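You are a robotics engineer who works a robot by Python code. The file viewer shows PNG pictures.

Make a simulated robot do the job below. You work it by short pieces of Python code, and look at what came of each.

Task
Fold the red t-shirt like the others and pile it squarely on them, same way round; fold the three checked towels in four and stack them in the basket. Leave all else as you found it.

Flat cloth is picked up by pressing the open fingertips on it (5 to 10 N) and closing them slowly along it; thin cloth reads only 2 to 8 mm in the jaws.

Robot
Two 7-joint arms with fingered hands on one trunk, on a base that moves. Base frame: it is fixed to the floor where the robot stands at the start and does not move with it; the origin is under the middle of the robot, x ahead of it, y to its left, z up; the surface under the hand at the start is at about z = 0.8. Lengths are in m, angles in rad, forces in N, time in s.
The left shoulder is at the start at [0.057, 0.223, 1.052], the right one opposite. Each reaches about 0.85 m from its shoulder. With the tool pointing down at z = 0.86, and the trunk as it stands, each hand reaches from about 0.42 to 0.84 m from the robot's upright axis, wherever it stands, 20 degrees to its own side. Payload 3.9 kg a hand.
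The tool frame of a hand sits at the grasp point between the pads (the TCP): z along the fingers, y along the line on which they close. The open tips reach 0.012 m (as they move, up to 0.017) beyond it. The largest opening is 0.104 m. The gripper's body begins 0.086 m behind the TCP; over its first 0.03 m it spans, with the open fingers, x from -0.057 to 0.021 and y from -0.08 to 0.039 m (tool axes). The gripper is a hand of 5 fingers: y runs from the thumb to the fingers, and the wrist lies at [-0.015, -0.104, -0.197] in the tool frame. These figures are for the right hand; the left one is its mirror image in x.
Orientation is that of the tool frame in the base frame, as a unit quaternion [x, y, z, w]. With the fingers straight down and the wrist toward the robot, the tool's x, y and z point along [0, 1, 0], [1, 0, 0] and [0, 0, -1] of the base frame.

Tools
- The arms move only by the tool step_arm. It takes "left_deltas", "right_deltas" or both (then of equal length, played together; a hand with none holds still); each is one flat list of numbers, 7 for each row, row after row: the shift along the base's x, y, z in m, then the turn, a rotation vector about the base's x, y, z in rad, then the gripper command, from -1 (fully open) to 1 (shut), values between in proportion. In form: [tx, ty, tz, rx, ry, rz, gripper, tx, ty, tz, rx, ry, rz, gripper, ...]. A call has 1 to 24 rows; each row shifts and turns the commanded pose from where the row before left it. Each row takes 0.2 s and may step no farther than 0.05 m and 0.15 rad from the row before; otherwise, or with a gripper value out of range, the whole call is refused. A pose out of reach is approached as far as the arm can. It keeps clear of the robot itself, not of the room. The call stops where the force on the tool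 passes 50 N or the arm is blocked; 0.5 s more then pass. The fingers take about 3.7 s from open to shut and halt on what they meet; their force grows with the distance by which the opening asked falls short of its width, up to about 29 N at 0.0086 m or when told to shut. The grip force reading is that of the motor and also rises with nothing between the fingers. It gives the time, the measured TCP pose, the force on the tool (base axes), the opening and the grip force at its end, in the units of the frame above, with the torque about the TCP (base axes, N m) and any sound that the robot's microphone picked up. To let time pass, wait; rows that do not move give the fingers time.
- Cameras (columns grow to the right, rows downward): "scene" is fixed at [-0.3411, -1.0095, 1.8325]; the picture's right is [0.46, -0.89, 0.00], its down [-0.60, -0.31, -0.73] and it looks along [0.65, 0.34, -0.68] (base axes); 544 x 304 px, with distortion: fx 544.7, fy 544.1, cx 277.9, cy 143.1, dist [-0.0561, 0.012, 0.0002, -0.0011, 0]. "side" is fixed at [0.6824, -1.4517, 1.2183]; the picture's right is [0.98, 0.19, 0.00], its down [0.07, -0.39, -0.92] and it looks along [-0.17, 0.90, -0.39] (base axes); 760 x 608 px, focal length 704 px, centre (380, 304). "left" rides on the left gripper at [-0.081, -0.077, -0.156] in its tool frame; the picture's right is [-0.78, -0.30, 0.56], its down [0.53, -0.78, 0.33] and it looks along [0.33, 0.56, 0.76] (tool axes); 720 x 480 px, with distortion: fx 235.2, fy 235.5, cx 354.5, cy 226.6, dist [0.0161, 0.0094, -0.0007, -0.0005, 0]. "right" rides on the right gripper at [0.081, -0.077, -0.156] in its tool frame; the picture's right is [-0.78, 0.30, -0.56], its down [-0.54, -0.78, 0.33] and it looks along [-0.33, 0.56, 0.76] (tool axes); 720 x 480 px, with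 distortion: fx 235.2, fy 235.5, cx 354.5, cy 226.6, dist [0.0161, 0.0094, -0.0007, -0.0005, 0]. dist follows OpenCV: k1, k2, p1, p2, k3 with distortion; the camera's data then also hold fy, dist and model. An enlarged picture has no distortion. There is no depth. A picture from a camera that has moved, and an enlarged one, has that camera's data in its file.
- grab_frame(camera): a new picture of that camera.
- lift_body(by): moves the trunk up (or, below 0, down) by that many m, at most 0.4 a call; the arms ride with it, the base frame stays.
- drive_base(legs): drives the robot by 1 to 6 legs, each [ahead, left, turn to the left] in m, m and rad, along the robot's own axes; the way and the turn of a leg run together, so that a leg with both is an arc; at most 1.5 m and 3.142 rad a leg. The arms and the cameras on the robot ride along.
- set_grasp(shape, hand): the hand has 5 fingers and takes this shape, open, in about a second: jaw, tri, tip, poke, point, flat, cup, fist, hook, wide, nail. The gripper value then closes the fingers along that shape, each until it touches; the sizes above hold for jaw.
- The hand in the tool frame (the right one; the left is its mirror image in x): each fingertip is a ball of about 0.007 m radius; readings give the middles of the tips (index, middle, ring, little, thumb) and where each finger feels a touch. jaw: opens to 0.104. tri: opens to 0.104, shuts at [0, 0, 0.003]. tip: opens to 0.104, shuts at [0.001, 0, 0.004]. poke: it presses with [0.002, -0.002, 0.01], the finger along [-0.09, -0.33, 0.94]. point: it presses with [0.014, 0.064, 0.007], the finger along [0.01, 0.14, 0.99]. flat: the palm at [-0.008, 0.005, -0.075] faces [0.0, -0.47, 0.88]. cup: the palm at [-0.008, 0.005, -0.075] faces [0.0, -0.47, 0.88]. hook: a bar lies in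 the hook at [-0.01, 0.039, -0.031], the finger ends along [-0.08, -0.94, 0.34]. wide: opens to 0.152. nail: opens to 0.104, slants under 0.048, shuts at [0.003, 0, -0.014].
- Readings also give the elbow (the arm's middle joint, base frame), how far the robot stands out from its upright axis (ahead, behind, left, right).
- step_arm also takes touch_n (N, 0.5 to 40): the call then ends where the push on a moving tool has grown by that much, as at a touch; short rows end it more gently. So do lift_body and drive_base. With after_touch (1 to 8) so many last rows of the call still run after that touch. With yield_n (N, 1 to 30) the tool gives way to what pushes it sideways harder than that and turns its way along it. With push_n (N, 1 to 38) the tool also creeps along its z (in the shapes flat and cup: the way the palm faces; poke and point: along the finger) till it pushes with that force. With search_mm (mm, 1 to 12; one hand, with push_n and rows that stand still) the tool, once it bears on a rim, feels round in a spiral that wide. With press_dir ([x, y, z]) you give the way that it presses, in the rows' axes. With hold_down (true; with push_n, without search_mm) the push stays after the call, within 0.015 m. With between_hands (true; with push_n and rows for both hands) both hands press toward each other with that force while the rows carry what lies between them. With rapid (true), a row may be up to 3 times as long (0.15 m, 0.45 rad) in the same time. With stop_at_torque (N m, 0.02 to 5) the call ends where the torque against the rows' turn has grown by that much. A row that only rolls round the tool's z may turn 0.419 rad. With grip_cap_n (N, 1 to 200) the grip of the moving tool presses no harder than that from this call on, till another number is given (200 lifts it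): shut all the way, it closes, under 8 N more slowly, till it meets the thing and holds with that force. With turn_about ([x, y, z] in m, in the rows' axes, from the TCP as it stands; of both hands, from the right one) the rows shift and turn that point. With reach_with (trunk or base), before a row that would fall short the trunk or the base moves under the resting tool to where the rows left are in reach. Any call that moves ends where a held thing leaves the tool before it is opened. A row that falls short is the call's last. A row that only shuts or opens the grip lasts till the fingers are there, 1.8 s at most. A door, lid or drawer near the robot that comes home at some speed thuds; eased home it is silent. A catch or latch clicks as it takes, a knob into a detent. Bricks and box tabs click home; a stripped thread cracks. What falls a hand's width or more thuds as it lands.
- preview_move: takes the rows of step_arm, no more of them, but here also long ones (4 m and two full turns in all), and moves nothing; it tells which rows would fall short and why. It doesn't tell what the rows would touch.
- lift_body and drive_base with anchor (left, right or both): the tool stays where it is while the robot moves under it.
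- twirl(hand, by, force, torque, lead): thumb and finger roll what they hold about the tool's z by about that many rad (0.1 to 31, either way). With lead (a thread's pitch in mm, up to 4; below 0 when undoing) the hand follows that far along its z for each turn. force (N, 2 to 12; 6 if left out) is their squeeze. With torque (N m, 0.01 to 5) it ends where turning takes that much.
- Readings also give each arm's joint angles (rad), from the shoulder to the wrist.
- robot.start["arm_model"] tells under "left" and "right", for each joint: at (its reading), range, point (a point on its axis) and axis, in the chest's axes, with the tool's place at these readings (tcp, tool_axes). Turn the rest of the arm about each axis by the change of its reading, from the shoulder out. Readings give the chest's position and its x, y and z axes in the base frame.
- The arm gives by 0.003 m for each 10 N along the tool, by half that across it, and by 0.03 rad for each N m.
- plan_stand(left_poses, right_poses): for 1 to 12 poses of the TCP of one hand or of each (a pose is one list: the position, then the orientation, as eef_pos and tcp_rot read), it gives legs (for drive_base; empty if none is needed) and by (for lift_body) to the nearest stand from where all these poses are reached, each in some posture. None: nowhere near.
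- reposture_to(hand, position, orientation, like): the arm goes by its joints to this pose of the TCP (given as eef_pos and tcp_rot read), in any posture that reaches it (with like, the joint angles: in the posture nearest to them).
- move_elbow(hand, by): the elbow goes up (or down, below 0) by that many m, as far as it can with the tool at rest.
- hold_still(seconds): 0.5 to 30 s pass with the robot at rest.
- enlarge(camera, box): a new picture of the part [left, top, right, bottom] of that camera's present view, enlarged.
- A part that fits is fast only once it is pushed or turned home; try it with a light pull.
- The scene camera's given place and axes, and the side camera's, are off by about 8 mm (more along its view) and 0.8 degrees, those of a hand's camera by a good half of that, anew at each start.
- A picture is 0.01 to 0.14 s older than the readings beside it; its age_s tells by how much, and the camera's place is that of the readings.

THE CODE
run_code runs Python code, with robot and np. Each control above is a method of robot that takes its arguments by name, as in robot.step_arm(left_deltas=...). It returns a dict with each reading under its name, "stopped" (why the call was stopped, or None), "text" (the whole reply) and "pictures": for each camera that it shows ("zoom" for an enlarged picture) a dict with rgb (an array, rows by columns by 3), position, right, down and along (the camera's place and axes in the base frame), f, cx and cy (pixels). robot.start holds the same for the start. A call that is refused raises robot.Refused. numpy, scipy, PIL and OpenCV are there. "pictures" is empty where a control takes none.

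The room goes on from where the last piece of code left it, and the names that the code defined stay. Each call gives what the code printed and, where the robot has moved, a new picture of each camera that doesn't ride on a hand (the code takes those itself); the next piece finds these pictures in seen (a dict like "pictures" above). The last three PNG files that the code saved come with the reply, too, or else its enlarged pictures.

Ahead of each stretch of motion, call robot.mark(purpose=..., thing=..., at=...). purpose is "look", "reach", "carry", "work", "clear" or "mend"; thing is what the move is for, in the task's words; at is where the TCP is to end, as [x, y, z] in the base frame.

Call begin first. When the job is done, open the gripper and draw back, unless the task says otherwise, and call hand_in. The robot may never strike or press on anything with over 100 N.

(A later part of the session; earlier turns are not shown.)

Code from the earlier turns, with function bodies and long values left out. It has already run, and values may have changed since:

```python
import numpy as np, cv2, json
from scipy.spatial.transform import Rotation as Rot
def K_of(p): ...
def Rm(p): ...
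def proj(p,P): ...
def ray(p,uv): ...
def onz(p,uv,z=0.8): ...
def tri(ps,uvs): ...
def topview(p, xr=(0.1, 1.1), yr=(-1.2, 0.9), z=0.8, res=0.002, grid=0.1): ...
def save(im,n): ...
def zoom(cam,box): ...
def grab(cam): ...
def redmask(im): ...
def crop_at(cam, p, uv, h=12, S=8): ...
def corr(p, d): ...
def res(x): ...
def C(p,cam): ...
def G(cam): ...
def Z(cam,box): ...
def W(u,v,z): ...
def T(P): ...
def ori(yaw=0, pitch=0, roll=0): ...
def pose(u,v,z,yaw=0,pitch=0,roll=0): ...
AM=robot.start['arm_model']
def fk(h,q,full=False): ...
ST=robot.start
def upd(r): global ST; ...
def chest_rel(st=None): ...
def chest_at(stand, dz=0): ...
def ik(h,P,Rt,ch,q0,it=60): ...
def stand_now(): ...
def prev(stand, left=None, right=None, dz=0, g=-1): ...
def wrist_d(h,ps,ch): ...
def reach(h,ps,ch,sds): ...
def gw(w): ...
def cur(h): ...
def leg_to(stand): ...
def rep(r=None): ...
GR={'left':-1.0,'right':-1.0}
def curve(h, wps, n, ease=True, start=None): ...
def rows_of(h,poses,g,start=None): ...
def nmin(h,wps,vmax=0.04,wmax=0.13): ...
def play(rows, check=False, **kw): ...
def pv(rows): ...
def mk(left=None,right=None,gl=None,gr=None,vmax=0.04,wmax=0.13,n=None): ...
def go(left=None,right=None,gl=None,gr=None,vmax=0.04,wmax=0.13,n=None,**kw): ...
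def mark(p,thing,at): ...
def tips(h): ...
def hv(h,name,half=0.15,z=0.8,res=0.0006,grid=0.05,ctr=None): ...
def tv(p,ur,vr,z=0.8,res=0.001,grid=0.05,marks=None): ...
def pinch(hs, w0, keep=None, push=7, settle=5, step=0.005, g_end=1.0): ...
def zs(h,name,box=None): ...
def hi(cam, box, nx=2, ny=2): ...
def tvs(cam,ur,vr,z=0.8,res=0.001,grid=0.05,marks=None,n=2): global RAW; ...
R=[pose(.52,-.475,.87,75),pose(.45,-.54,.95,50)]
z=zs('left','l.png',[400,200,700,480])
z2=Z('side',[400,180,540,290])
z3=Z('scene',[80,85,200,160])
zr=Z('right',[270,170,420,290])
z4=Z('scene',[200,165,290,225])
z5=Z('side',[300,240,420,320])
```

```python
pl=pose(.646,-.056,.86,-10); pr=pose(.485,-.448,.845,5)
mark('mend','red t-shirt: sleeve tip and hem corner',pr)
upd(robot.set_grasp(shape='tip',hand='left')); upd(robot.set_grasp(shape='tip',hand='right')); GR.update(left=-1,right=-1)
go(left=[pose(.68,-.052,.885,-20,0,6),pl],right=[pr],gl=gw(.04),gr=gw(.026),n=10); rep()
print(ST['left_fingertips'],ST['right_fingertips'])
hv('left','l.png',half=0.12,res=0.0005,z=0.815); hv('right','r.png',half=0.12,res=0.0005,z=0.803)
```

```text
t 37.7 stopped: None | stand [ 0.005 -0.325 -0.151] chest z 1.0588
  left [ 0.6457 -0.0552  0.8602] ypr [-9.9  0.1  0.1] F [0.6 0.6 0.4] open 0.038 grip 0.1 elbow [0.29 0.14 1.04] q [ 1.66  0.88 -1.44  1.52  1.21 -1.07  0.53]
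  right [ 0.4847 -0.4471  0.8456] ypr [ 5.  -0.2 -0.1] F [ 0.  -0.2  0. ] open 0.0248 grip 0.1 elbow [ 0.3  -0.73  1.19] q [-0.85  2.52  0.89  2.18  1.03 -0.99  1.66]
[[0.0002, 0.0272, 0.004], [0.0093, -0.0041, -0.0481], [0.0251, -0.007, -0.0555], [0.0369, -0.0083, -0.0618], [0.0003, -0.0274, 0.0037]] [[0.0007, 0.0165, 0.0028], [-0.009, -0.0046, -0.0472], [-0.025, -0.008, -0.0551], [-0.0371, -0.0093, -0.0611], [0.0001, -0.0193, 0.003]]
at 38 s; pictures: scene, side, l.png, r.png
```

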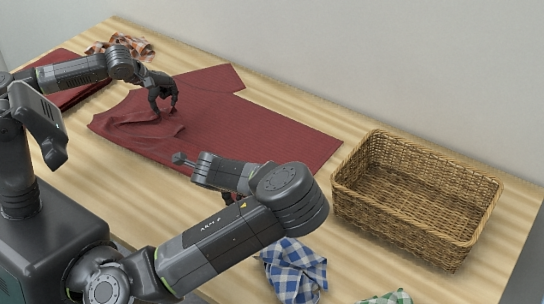

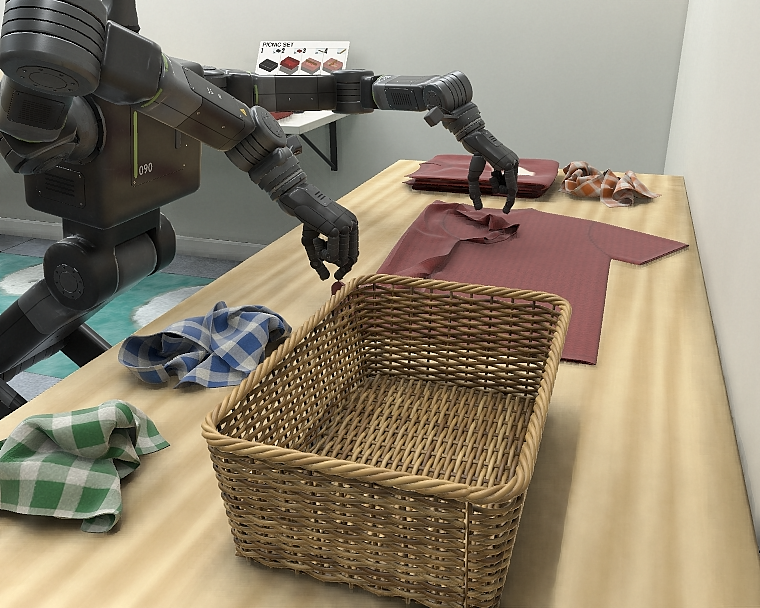

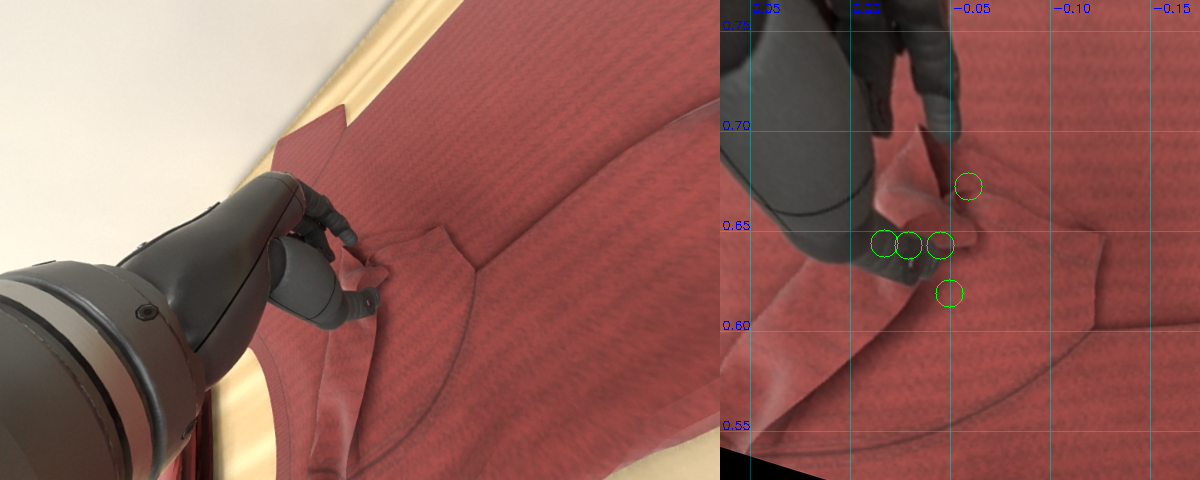

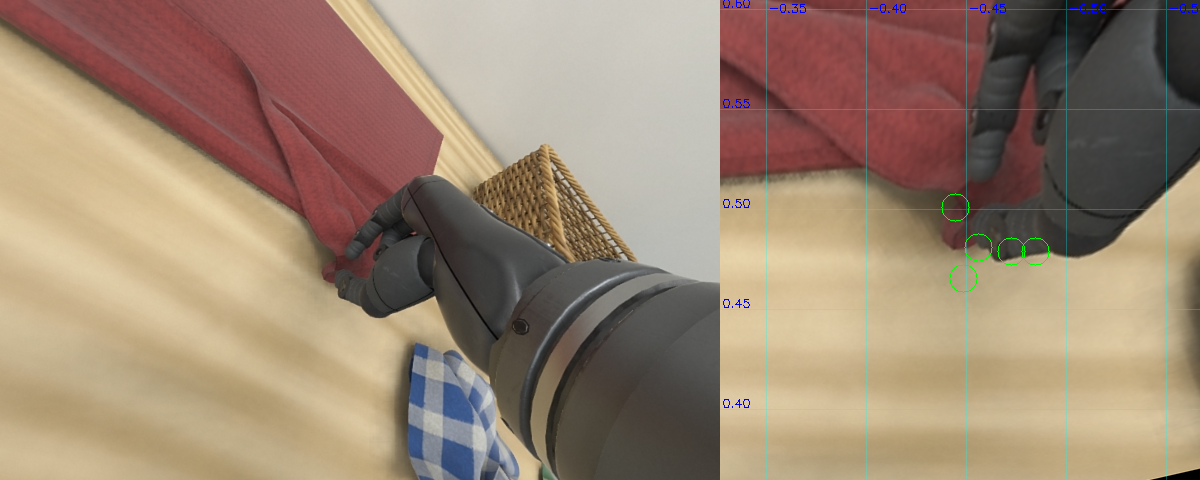

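```python
pl=pose(.644,-.053,.824,-10); pr=pose(.490,-.448,.816,5)
mark('mend','red t-shirt: sleeve tip and hem corner',pr)
go(left=[pl],right=[pr],vmax=0.014)
zs('right','r0.png',[290,210,410,330])
r=pinch(['right'],{'right':.026},keep={'right':1},push=5,settle=3)
play({'left':np.array([[0,0,0,0,0,0,1.0]])}); rep()
zs('left','l.png',[300,200,440,330]); zs('right','r.png',[290,210,410,330])
```

```text
t 39.8 stopped: None | stand [ 0.005 -0.325 -0.151] chest z 1.0588
  left [ 0.6435 -0.0526  0.8244] ypr [-9.9  0.1  0.1] F [0.4 0.3 0.6] open 0.038 grip 0.1 elbow [0.29 0.14 1.02] q [ 1.59  0.89 -1.45  1.52  1.16 -1.    0.55]
  right [ 0.4908 -0.4484  0.8127] ypr [ 4.8  0.3 -0.2] F [0.1 0.3 4.8] open 0.0267 grip 0.0 elbow [ 0.32 -0.72  1.17] q [-0.94  2.54  0.86  2.16  0.91 -0.98  1.73]
   right_touch [None, None, None, None, [0.004, -0.0248, 0.0116]]
t 41.9 stopped: None | stand [ 0.005 -0.325 -0.151] chest z 1.0588
  left [ 0.6434 -0.0527  0.824 ] ypr [-9.9 -0.   0.2] F [0.4 0.4 0.5] open 0.038 grip 0.2 elbow [0.29 0.14 1.02] q [ 1.59  0.89 -1.45  1.52  1.16 -1.    0.55]
  right [ 0.5003 -0.447   0.8118] ypr [ 4.8  0.1 -0.1] F [-1.3 -0.5  5.5] open 0.0102 grip 29.1 elbow [ 0.32 -0.72  1.17] q [-0.94  2.55  0.86  2.12  0.92 -0.96  1.71]
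t 44.4 stopped: None | stand [ 0.005 -0.325 -0.151] chest z 1.0588
  left [ 0.6436 -0.0527  0.8242] ypr [-9.9  0.1  0.1] F [0.5 0.4 0.5] open 0.0 grip 29.1 elbow [0.29 0.14 1.02] q [ 1.59  0.89 -1.45  1.52  1.16 -1.    0.55]
  right [ 0.5003 -0.4469  0.8118] ypr [ 4.8  0.1 -0.1] F [-1.3 -0.8  5.3] open 0.0099 grip 28.5 elbow [ 0.32 -0.72  1.17] q [-0.94  2.55  0.86  2.12  0.92 -0.96  1.71]
at 44 s; pictures: scene, side, r0.png, l.png, r.png
```

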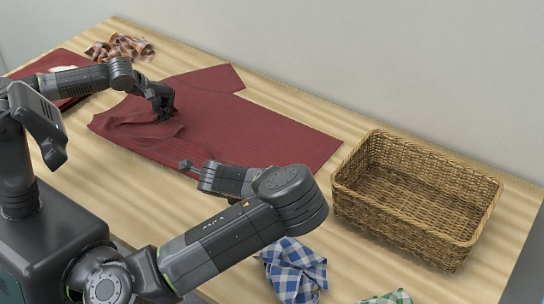

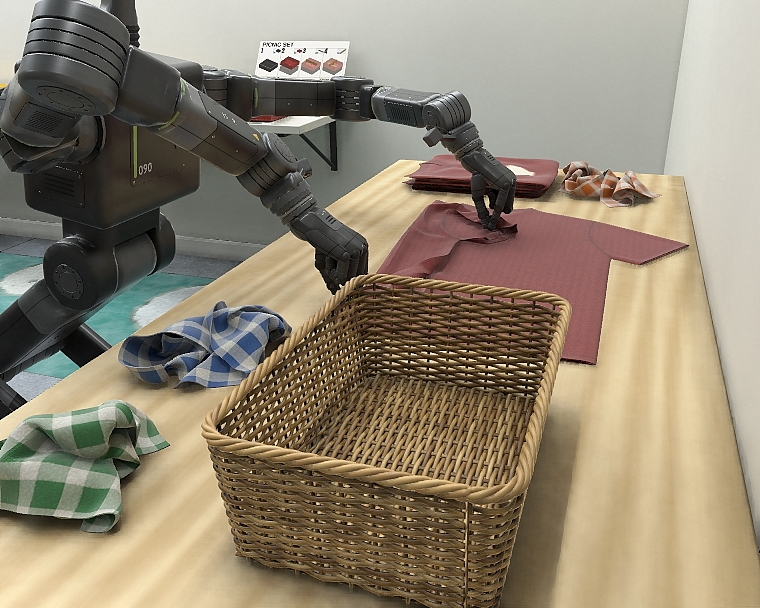

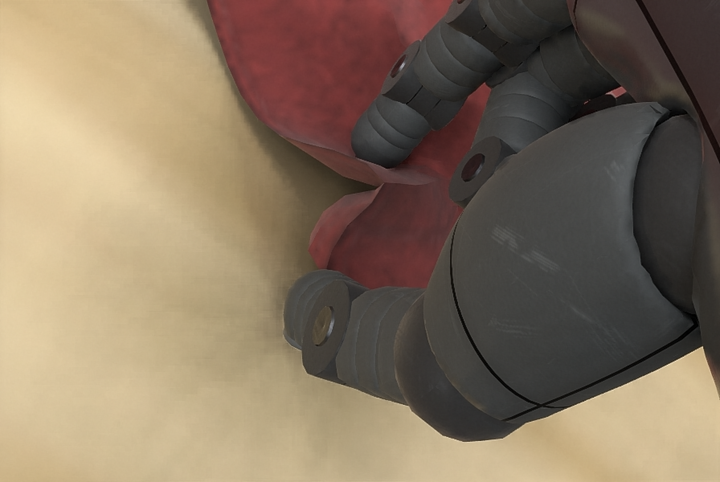

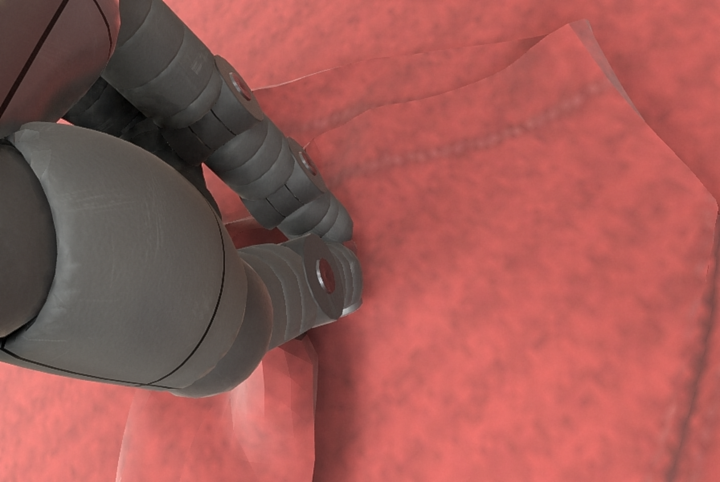

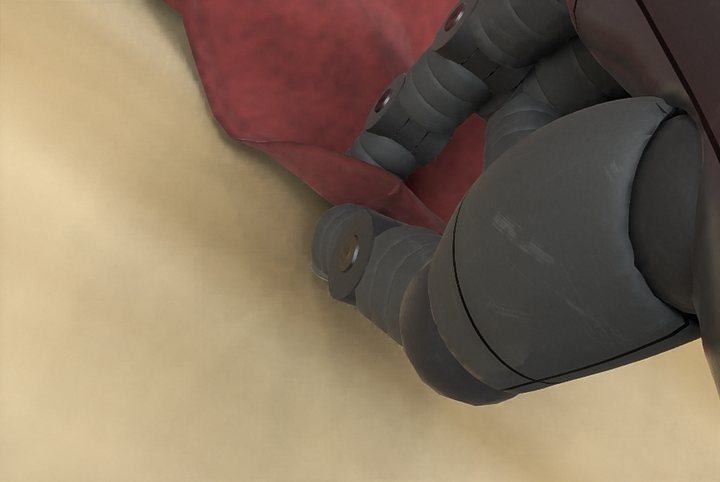

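```python
L=[pose(.67,-.034,.823,-10),pose(.72,.005,.824,-10),pose(.735,.015,.86,-10,6)]
R=[pose(.485,-.455,.842,10),pose(.44,-.49,.848,20),pose(.394,-.519,.824,30)]
mark('mend','red t-shirt: flatten sleeve and hem',R[-1])
go(left=L,right=R,vmax=0.018); rep()
save(tvs('scene',(0.3,1.05),(-0.62,0.3)),'t1.png')
hv('left','l.png',half=0.16,res=0.0007,z=0.81,ctr=(.63,-.03)); hv('right','r.png',half=0.22,res=0.0009,z=0.803,ctr=(.52,-.38))
```

```text
t 47.3 stopped: None | stand [ 0.005 -0.325 -0.151] chest z 1.0578
  left [0.7346 0.0093 0.8587] ypr [-10.2   5.7  -0.9] F [ -6.1 -10.2  -0.1] open 0.0 grip 29.5 elbow [0.32 0.11 1.03] q [ 1.63  0.75 -1.37  1.02  1.38 -0.89  0.1 ]
  right [ 0.3958 -0.5173  0.8242] ypr [30.3  0.6  0.3] F [ 6.8 10.5  0.8] open 0.0076 grip 28.0 elbow [ 0.19 -0.83  1.15] q [-0.66  2.05  0.58  2.45  0.92 -0.69  1.08]
at 48 s; pictures: scene, side, t1.png, l.png, r.png
```

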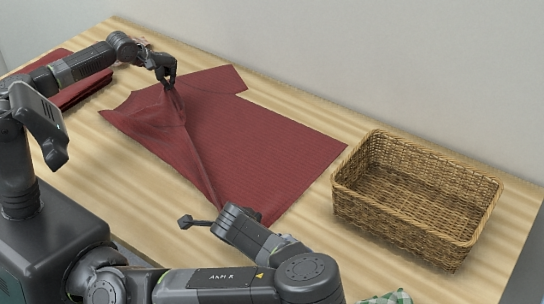

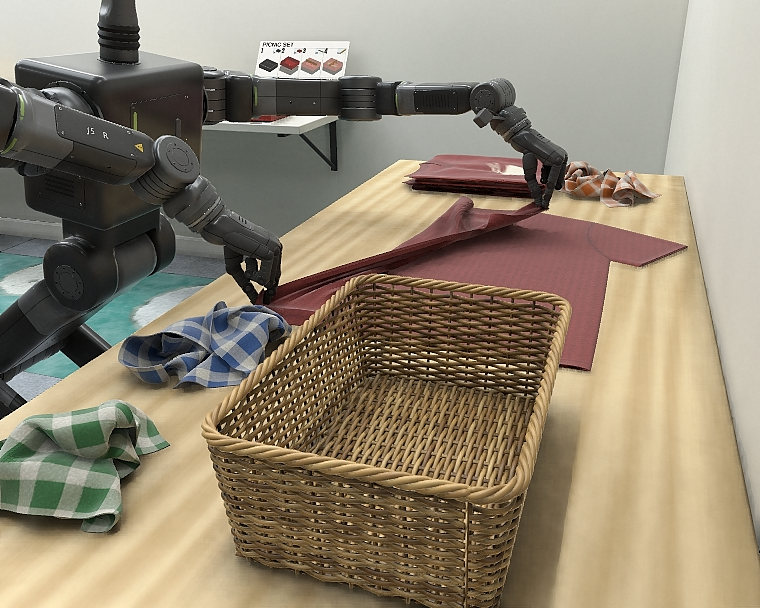

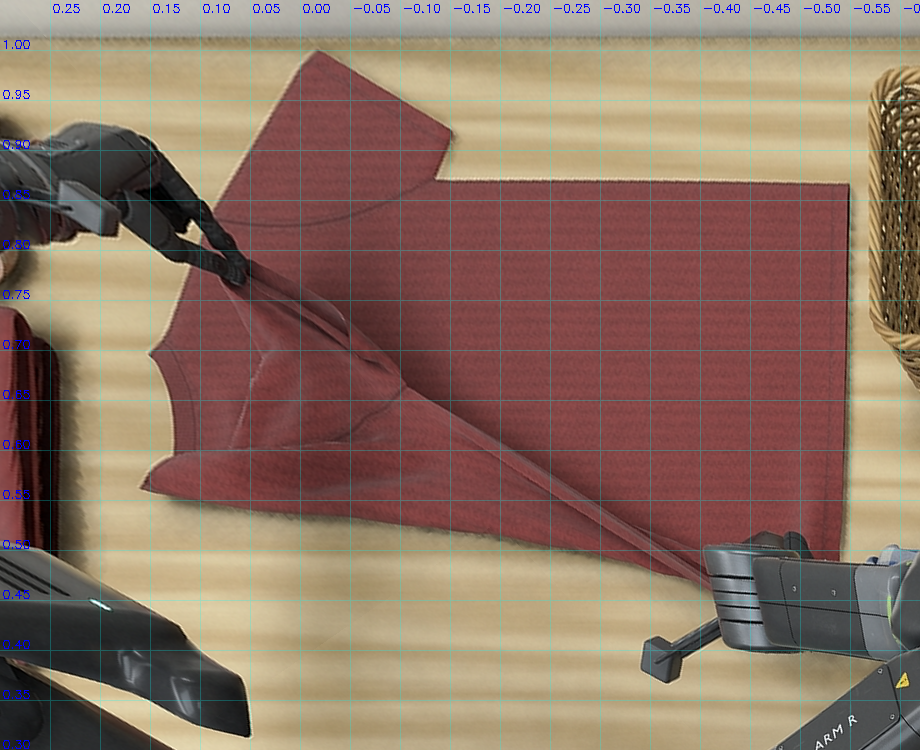

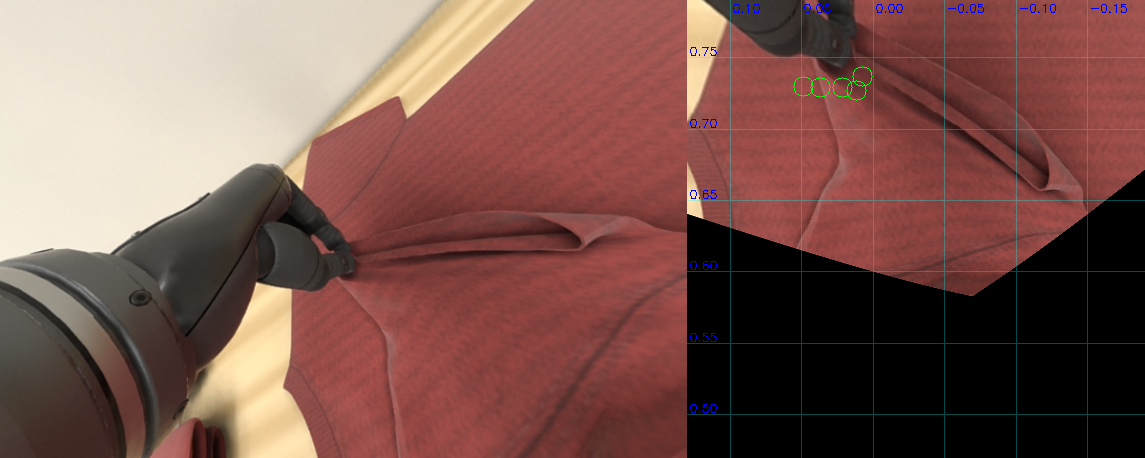

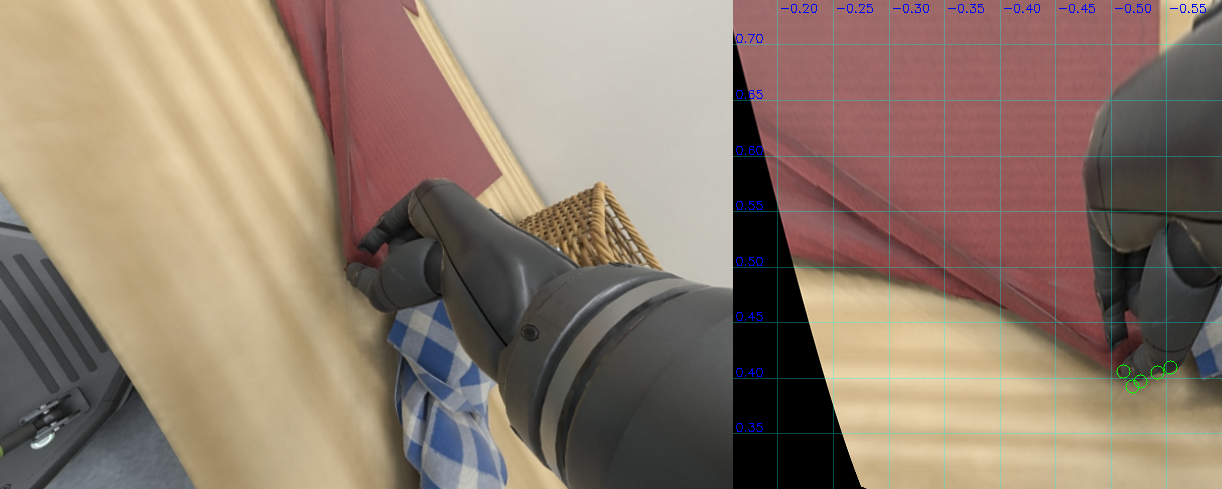

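```python
L=[pose(.66,-.015,.93,-20),pose(.50,-.024,1.0,-40,0,-8),pose(.38,-.024,.975,-52,0,-15),pose(.305,-.024,.925,-60,0,-20)]
R=[pose(.388,-.532,.84,30)]
mark('mend','red t-shirt: lift the near side for a straight crease',L[-1])
r=go(left=L,right=R,vmax=0.035); rep()
save(tvs('scene',(0.3,1.05),(-0.62,0.3)),'t1.png')
hv('left','l.png',half=0.2,res=0.0008,z=0.803,ctr=(.5,-.03)); hv('right','r.png',half=0.22,res=0.0009,z=0.803,ctr=(.52,-.38))
```

```text
t 53.2 stopped: None | stand [ 0.005 -0.325 -0.151] chest z 1.0582
  left [ 0.3056 -0.0187  0.9254] ypr [-59.7  -0.1 -19.2] F [0.6 0.2 0.3] open 0.0 grip 28.9 elbow [0.04 0.23 1.06] q [ 1.6   1.7  -1.25  2.14  2.29 -1.32 -0.5 ]
  right [ 0.3853 -0.5344  0.8385] ypr [29.6 -0.4 -0.3] F [ 0.3  0.6 -0.2] open 0.0069 grip 29.3 elbow [ 0.16 -0.84  1.15] q [-0.54  1.98  0.53  2.48  1.05 -0.74  0.94]
at 53 s; pictures: scene, side, t1.png, l.png, r.png
```

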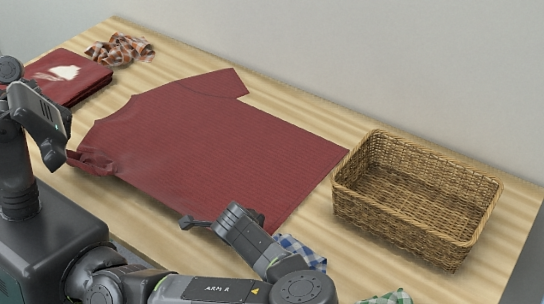

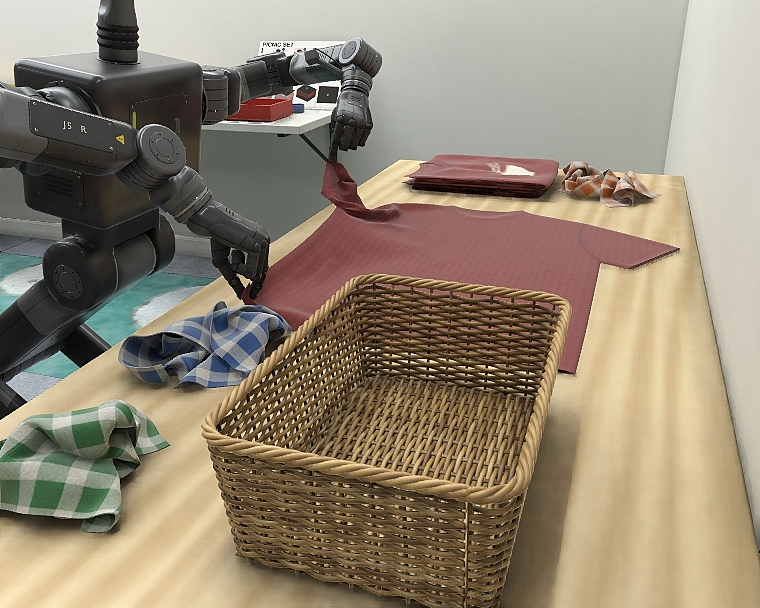

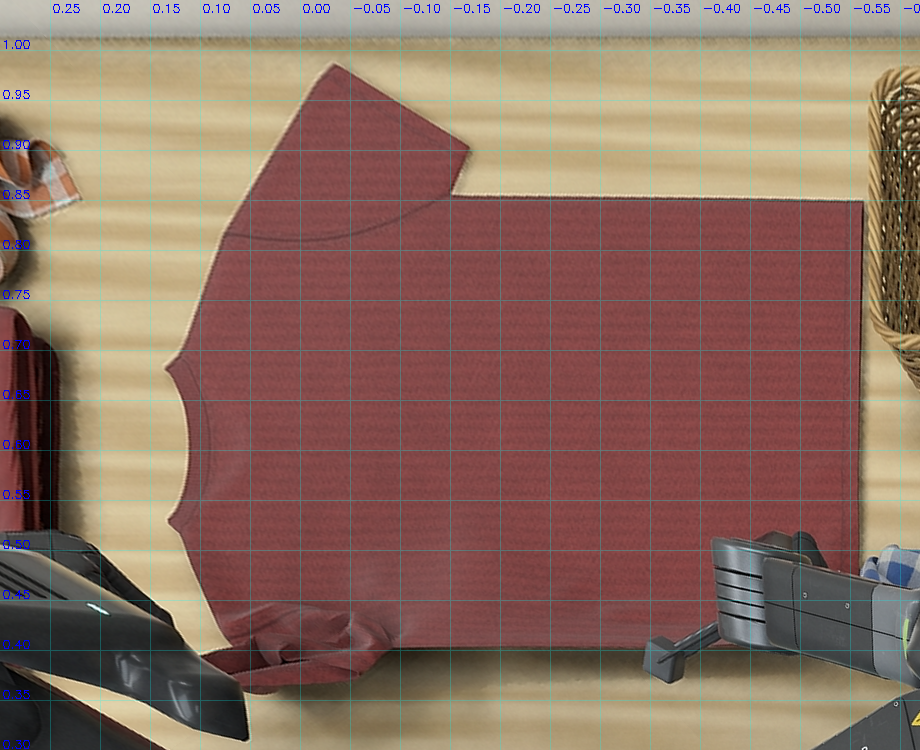

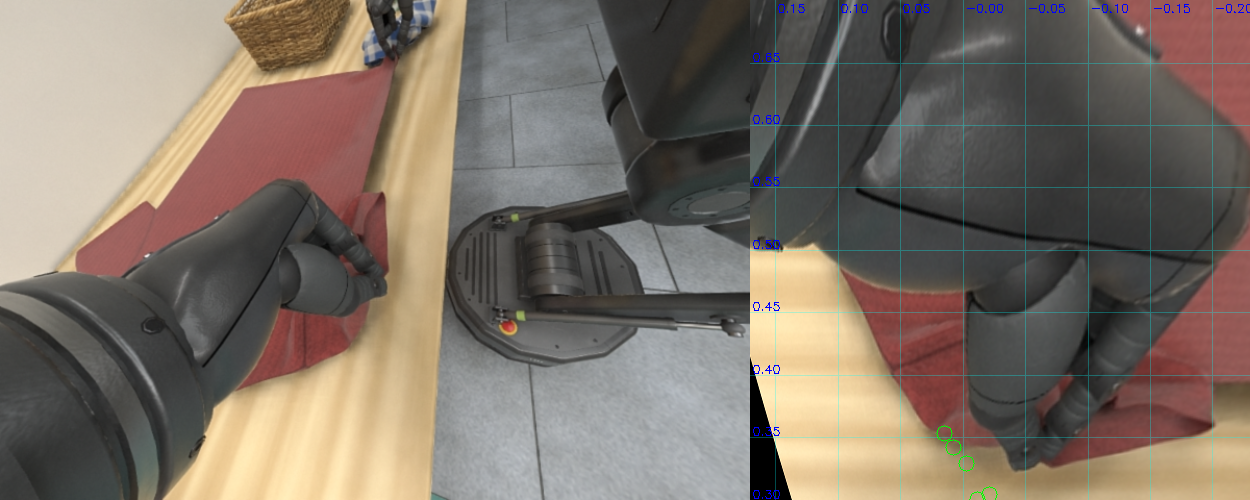

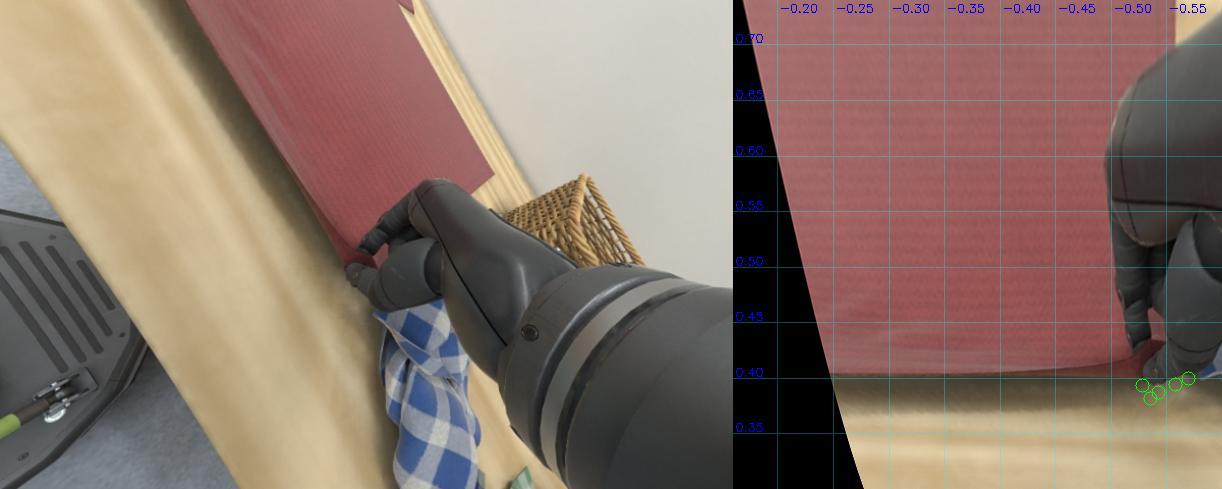

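```python
L=[pose(.38,-.032,.975,-50,0,-14),pose(.48,-.036,.99,-36,0,-6),pose(.595,-.036,.95,-22),pose(.66,-.036,.882,-12),pose(.683,-.036,.835,-10)]
R=[pose(.41,-.536,.865,20),pose(.462,-.537,.878,5),pose(.508,-.537,.864,-10),pose(.53,-.537,.842,-18),pose(.538,-.537,.826,-20)]
mark('work','red t-shirt: fold the near side in',L[-1])
r=go(left=L,right=R,vmax=0.032); rep()
save(tvs('scene',(0.3,1.05),(-0.62,0.3)),'t1.png')
hv('left','l.png',half=0.2,res=0.0008,z=0.803,ctr=(.58,-.03)); hv('right','r.png',half=0.22,res=0.0009,z=0.803,ctr=(.52,-.38))
```

```text
t 58.3 stopped: None | stand [ 0.005 -0.325 -0.151] chest z 1.0586
  left [ 0.6836 -0.0357  0.8345] ypr [-10.5   0.2  -0.3] F [0.3 0.2 0.3] open 0.0 grip 29.1 elbow [0.3  0.12 1.02] q [ 1.6   0.81 -1.4   1.3   1.24 -1.    0.36]
  right [ 0.5385 -0.537   0.826 ] ypr [-19.6  -0.1  -0.1] F [0.5 0.2 0.8] open 0.0066 grip 28.9 elbow [ 0.3  -0.74  1.17] q [-0.88  2.46  0.81  2.01  1.06 -1.09  1.82]
at 58 s; pictures: scene, side, t1.png, l.png, r.png
```

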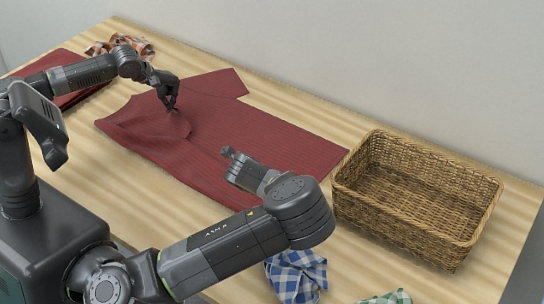

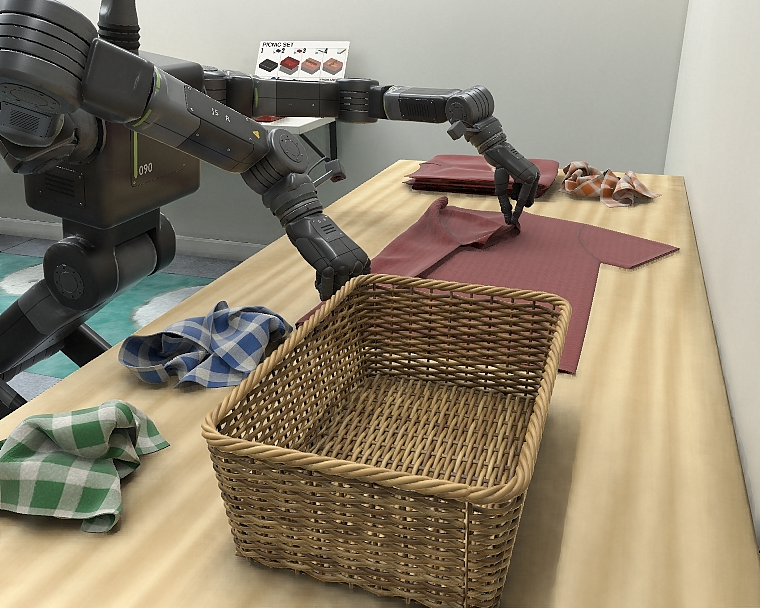

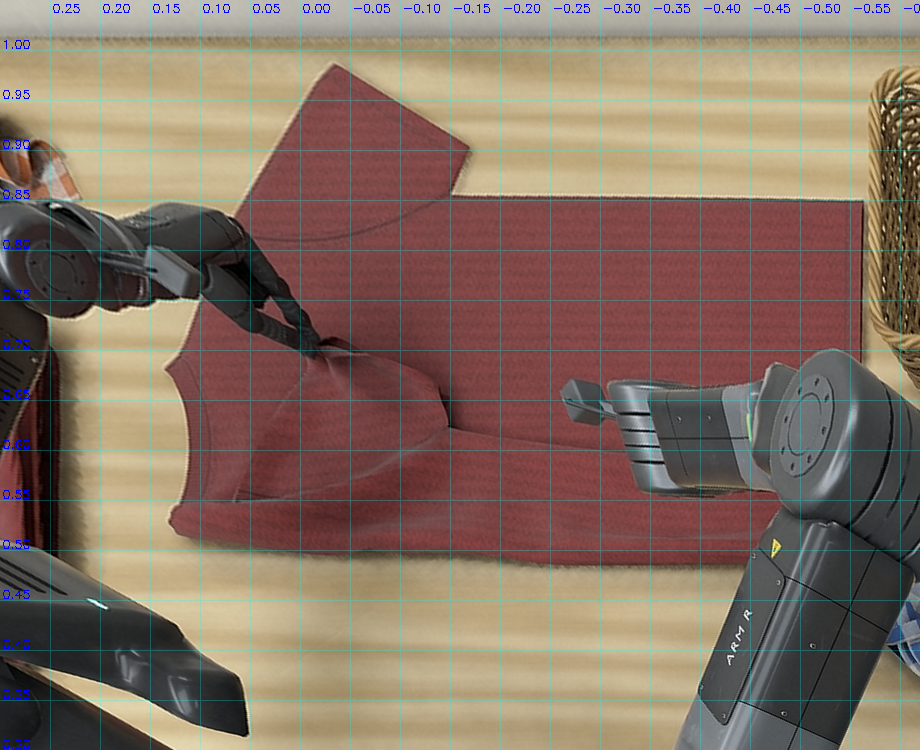

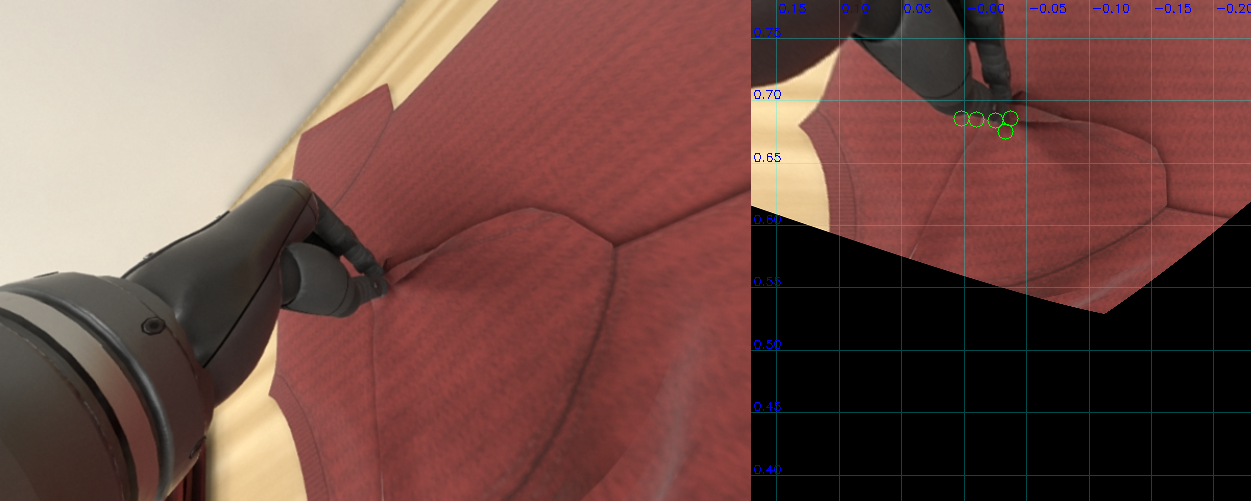

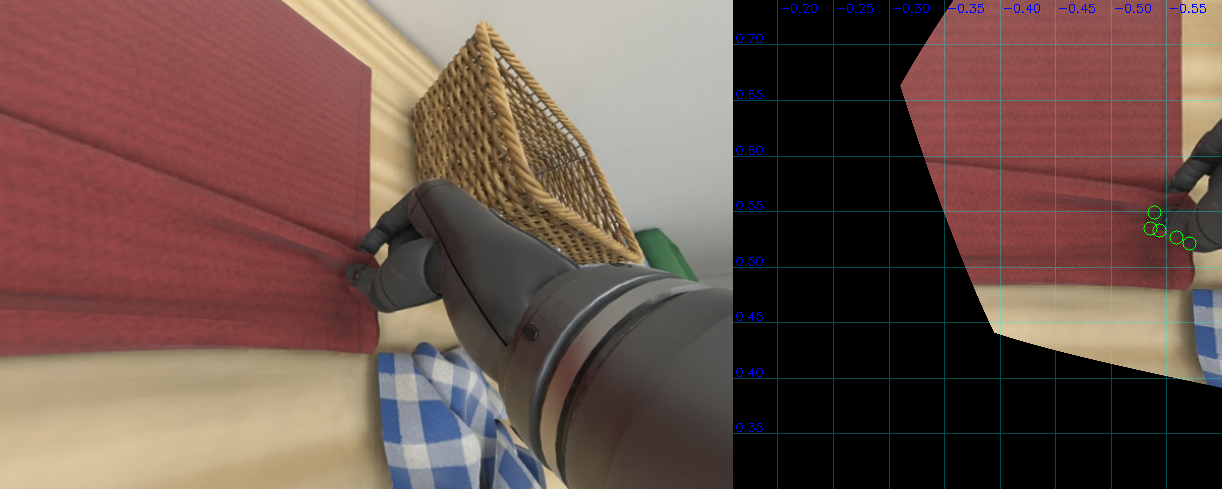

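```python
def release(hs,w=0.06,keep=-1,n=6,rise=0.004):
    rows={}
    for h in hs:
        y=Rot.from_quat(ST[h+'_tcp_rot']).apply([0,1,0]); y[2]=0; y/=np.linalg.norm(y)
        k=keep[h] if isinstance(keep,dict) else keep
        ws=np.linspace(0.004,w,n+1)[1:]; d=-k*(w-0.008)/2/n
        a=[[0,0,0,0,0,0,gw(0.012)]]*2+[list(y*d+[0,0,rise/n])+[0,0,0,gw(max(x,0.012)+0.0)] for x in ws]+[[0,0,0,0,0,0,gw(w)]]*2
        rows[h]=np.array(a,float)
    play(rows); rep()
pl=pose(.662,-.033,.826,-10)
mark('work','red t-shirt: lay the near side down',pl)
go(left=[pl],right=[pose(.537,-.536,.822,-20)],vmax=0.012)
mark('clear','red t-shirt',pose(.69,-.035,.83,-10))
release(['left','right'],0.055)
zs('left','l.png',[260,170,500,400]); zs('right','r.png',[230,170,470,400])
```

```text
t 62.5 stopped: None | stand [ 0.005 -0.325 -0.151] chest z 1.0578
  left [ 0.6847 -0.0372  0.8307] ypr [-9.9 -0.2 -0. ] F [0.2 0.  0.6] open 0.0541 grip 0.1 elbow [0.31 0.12 1.02] q [ 1.61  0.8  -1.42  1.3   1.24 -0.99  0.38]
  right [ 0.559  -0.5448  0.8258] ypr [-20.2  -0.2  -0.1] F [ 0.  -0.1  0. ] open 0.0531 grip 0.0 elbow [ 0.3  -0.74  1.17] q [-0.89  2.47  0.81  1.93  1.09 -1.06  1.76]
at 63 s; pictures: scene, side, l.png, r.png
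```

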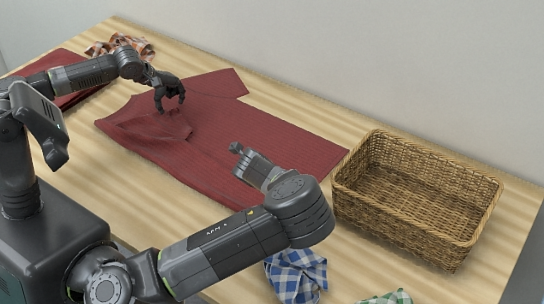

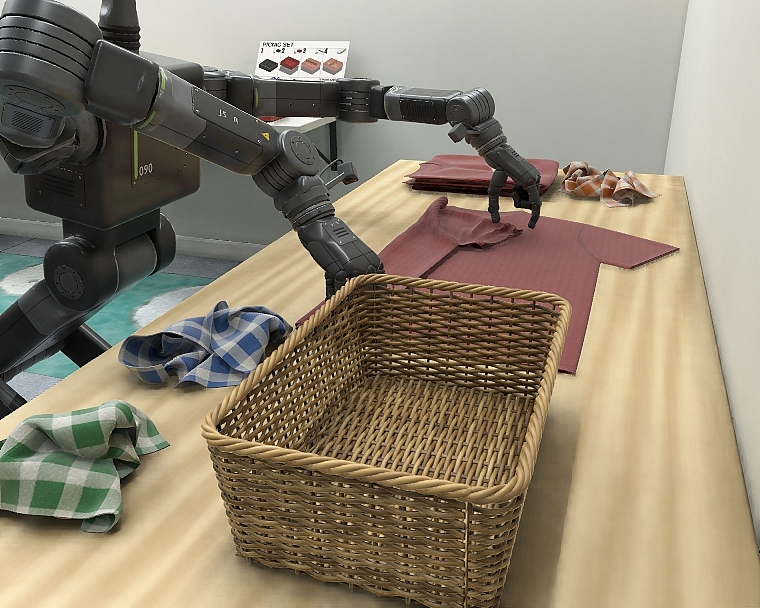

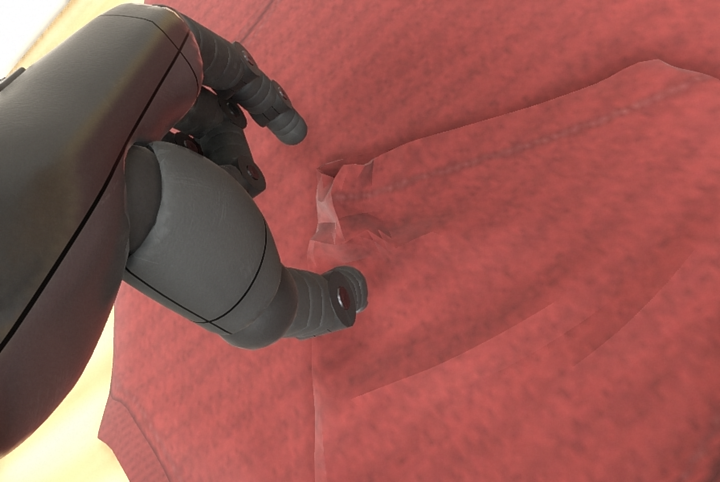

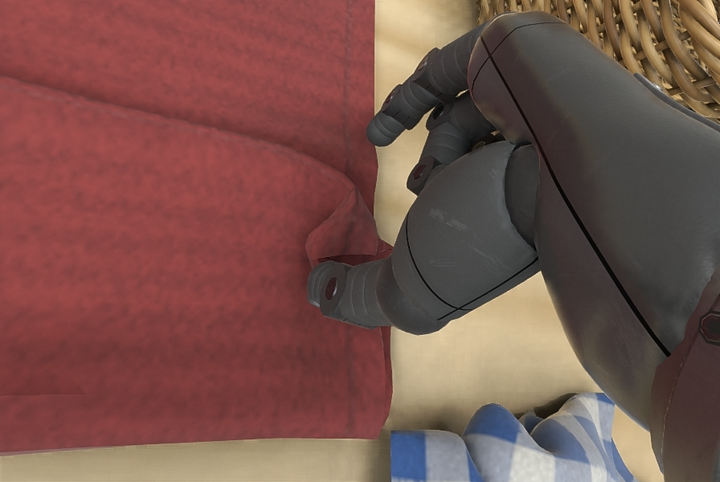

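```python
for stand in [(0.13,-0.26,-10),(0.14,-0.26,-8),(0.13,-0.28,-12)]:
  for yl,rl in [(-31,0),(-31,15),(-31,25)]:
    o=prev(stand,left=[pose(.9,-.04,.87,yl,0,rl),pose(.968,-.04,.812,yl,0,rl),pose(.85,-.034,.94,-15,5,rl/2),pose(.75,-.034,.97,0,10),pose(.585,-.034,.83,10,10)],right=[pose(.80,-.54,.87,-20),pose(.845,-.551,.812,-20),pose(.75,-.545,.87,0),pose(.69,-.545,.825,20,10)])
    print(stand,yl,rl,[ (k,v[:90]) for k,v in o.items() if 'short' in k])
```

```text
Traceback (most recent call last):
  File "code31", line 4, in <module>
    o=prev(stand,left=[pose(.9,-.04,.87,yl,0,rl),pose(.968,-.04,.812,yl,0,rl),pose(.85,-.034,.94,-15,5,rl/2),pose(.75,-.034,.97,0,10),pose(.585,-.034,.83,10,10)],right=[pose(.80,-.54,.87,-20),pose(.845,-.551,.812,-20),pose(.75,-.545,.87,0),pose(.69,-.545,.825,20,10)])
  File "code9", line 59, in prev
    return robot.preview_move(**out)
           ~~~~~~~~~~~~~~~~~~^^^^^^^
Refused: give rows for one hand, or as many for the one as for the other
at 63 s; pictures: none, as the robot has not moved
```

```python
for stand in [(0.13,-0.26,-10),(0.14,-0.26,-8),(0.13,-0.28,-12)]:
  for yl,rl in [(-31,0),(-31,15),(-31,25)]:
    o=prev(stand,left=[pose(.9,-.04,.87,yl,0,rl),pose(.968,-.04,.812,yl,0,rl),pose(.85,-.034,.94,-15,5,rl/2),pose(.75,-.034,.97,0,10),pose(.585,-.034,.83,10,10)],right=[pose(.80,-.54,.87,-20),pose(.845,-.551,.812,-20),pose(.8,-.545,.86,-10),pose(.75,-.545,.87,0),pose(.69,-.545,.825,20,10)])
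    print(stand,yl,rl,[ (k,v[:90]) for k,v in o.items() if 'short' in k])
```

```text
(0.13, -0.26, -10) -31 0 [('left hand would fall short', 'row 2, 5 (row 2: the arm is stretched; short by 0.04 m and 0.0 rad; the last pose is in re'), ('right hand would fall short', 'row 1, 2, 3, 4 (row 1: joint 1, 2 at its end (1 is at the shoulder); short by 0.068 m and ')]
(0.13, -0.26, -10) -31 15 [('left hand would fall short', 'row 5 (row 5: joint 4 at its end (1 is at the shoulder); short by 0.016 m and 0.017 rad; t'), ('right hand would fall short', 'row 1, 2, 3, 4 (row 1: joint 1, 2 at its end (1 is at the shoulder); short by 0.068 m and ')]
(0.13, -0.26, -10) -31 25 [('left hand would fall short', 'row 5 (row 5: joint 4 at its end (1 is at the shoulder); short by 0.016 m and 0.017 rad; t'), ('right hand would fall short', 'row 1, 2, 3, 4 (row 1: joint 1, 2 at its end (1 is at the shoulder); short by 0.068 m and ')]
(0.14, -0.26, -8) -31 0 [('left hand would fall short', 'row 2, 5 (row 2: the arm is stretched; short by 0.037 m and 0.0 rad; the last pose is in r'), ('right hand would fall short', 'row 1, 2, 3 (row 1: joint 1, 2 at its end (1 is at the shoulder); short by 0.035 m and 0.0')]
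(0.14, -0.26, -8) -31 15 [('left hand would fall short', 'row 5 (row 5: joint 4 at its end (1 is at the shoulder); short by 0.02 m and 0.017 rad; th'), ('right hand would fall short', 'row 1, 2, 3 (row 1: joint 1, 2 at its end (1 is at the shoulder); short by 0.035 m and 0.0')]
(0.14, -0.26, -8) -31 25 [('left hand would fall short', 'row 5 (row 5: joint 4 at its end (1 is at the shoulder); short by 0.02 m and 0.017 rad; th'), ('right hand would fall short', 'row 1, 2, 3 (row 1: joint 1, 2 at its end (1 is at the shoulder); short by 0.035 m and 0.0')]
(0.13, -0.28, -12) -31 0 [('left hand would fall short', 'row 2, 5 (row 2: joint 4 at its end (1 is at the shoulder); short by 0.035 m and 0.0 rad; '), ('right hand would fall short', 'row 1, 2, 3, 4 (row 1: joint 1, 2 at its end (1 is at the shoulder); short by 0.1 m and 0.')]
(0.13, -0.28, -12) -31 15 [('left hand would fall short', 'row 5 (row 5: joint 4 at its end (1 is at the shoulder); short by 0.023 m and 0.017 rad; t'), ('right hand would fall short', 'row 1, 2, 3, 4 (row 1: joint 1, 2 at its end (1 is at the shoulder); short by 0.1 m and 0.')]
(0.13, -0.28, -12) -31 25 [('left hand would fall short', 'row 5 (row 5: joint 4 at its end (1 is at the shoulder); short by 0.023 m and 0.017 rad; t'), ('right hand would fall short', 'row 1, 2, 3, 4 (row 1: joint 1, 2 at its end (1 is at the shoulder); short by 0.1 m and 0.')]
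at 63 s; pictures: scene, side
```

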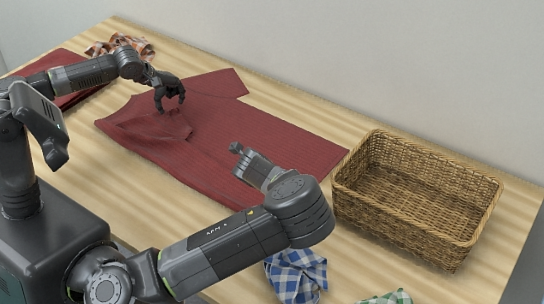

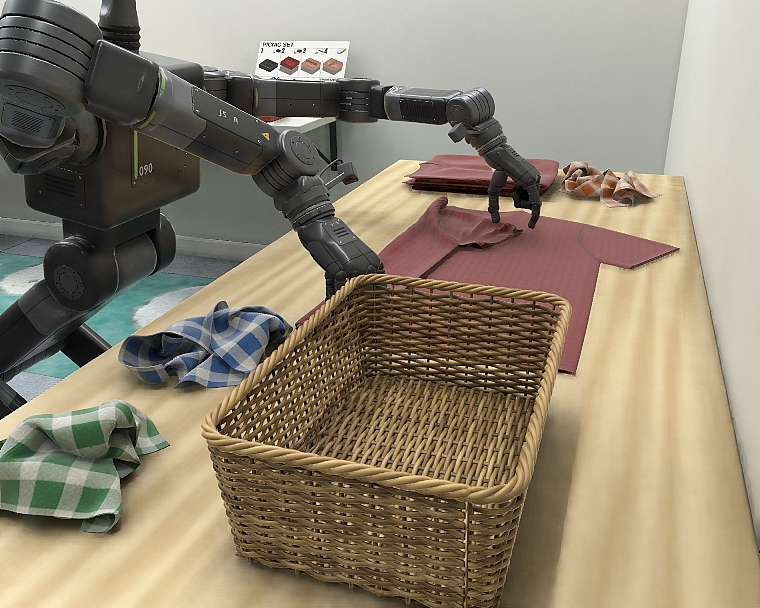

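```python
ch=chest_at(stand_now())
def world_pts(h,q,ch):
    p,R,pts,ax=fk(h,q,True); cp,cR=ch
    return T(cp+cR@p), T(cp+pts@cR.T), cR@R
rng=np.random.default_rng(0)
def all_ik(h,ps,ch,n=60):
    rg=np.array(AM[h]['range']); out=[]
    for i in range(n):
        q,e=ik(h,ps[:3],Rot.from_quat(ps[3:]).as_matrix(),ch,rng.uniform(rg[:,0],rg[:,1]),it=80)
        if e<1e-3: out.append(q)
    return out
tg=pose(.60,-.47,.90,-10)
S=all_ik('right',tg,ch)
for q in sorted(S,key=lambda q:q[0]):
    p,pts,_=world_pts('right',q,ch); print(np.round(q,2),'elbow',np.round(pts[3],2))
print(ST['right_joint angles'])
```

```text
[-1.12  2.52  1.33  1.73  1.15 -1.29  1.37] elbow [ 0.33 -0.72  1.13]
[-1.12  2.52  1.33  1.73  1.15 -1.29  1.37] elbow [ 0.33 -0.72  1.13]
[-1.05  2.54  1.24  1.73 -1.95  1.23 -1.75] elbow [ 0.33 -0.72  1.14]
[-1.05  2.54  1.24  1.73  1.19 -1.23  1.4 ] elbow [ 0.33 -0.72  1.14]
[-1.05  2.54  1.24  1.73 -1.95  1.23 -1.75] elbow [ 0.33 -0.72  1.14]
[-1.05  2.54  1.24  1.73  1.19 -1.23  1.4 ] elbow [ 0.33 -0.72  1.14]
[-1.05  2.54  1.23  1.73  1.19 -1.23  1.4 ] elbow [ 0.33 -0.72  1.14]
[ 1.   -0.25 -0.02  1.73 -0.36 -1.93  0.08] elbow [ 0.31 -0.47  0.85]
[ 1.01 -0.19 -0.07  1.73 -0.29 -1.94  0.14] elbow [ 0.32 -0.48  0.85]
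[ 1.09  0.15 -0.4   1.73  0.16 -1.97  0.55] elbow [ 0.33 -0.59  0.87]
[ 1.12  0.21 -0.47  1.73  0.25 -1.95  0.63] elbow [ 0.34 -0.61  0.88]
[ 1.15  0.28 -0.55  1.73 -2.8   1.93 -2.43] elbow [ 0.34 -0.63  0.89]
[ 1.35  0.49 -0.89  1.73 -2.48  1.79 -2.16] elbow [ 0.34 -0.69  0.95]
[ 1.36  0.49 -0.9   1.73 -2.47  1.78 -2.15] elbow [ 0.34 -0.69  0.96]
[ 1.56  0.59 -1.18  1.73 -2.29  1.64 -2.  ] elbow [ 0.34 -0.71  1.01]
[ 1.61  0.61 -1.25  1.73  0.89 -1.6   1.18] elbow [ 0.34 -0.72  1.02]
[ 1.8   0.64 -1.51  1.73  1.02 -1.46  1.28] elbow [ 0.34 -0.73  1.07]
[ 2.18  0.57 -2.03  1.73  1.25 -1.14  1.43] elbow [ 0.33 -0.71  1.17]
[ 2.23  0.55 -2.11  1.73  1.28 -1.09  1.45] elbow [ 0.32 -0.7   1.18]
[ 2.33  0.49 -2.25  1.73 -1.79  0.99 -1.67] elbow [ 0.32 -0.69  1.21]
[ 2.33  0.49 -2.25  1.73  1.35 -0.99  1.48] elbow [ 0.32 -0.69  1.21]
[ 2.42  0.42 -2.39  1.73  1.43 -0.87  1.5 ] elbow [ 0.31 -0.67  1.23]
[ 2.44  0.39 -2.43  1.73 -1.69  0.84 -1.63] elbow [ 0.31 -0.66  1.24]
[ 2.5   0.33 -2.52  1.73  1.51 -0.75  1.52] elbow [ 0.3  -0.64  1.26]
[ 2.5   0.32 -2.53  1.73 -1.62  0.74 -1.62] elbow [ 0.3  -0.64  1.26]
[-0.894, 2.47, 0.806, 1.929, 1.086, -1.056, 1.763]
at 63 s; pictures: none, as the robot has not moved
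```

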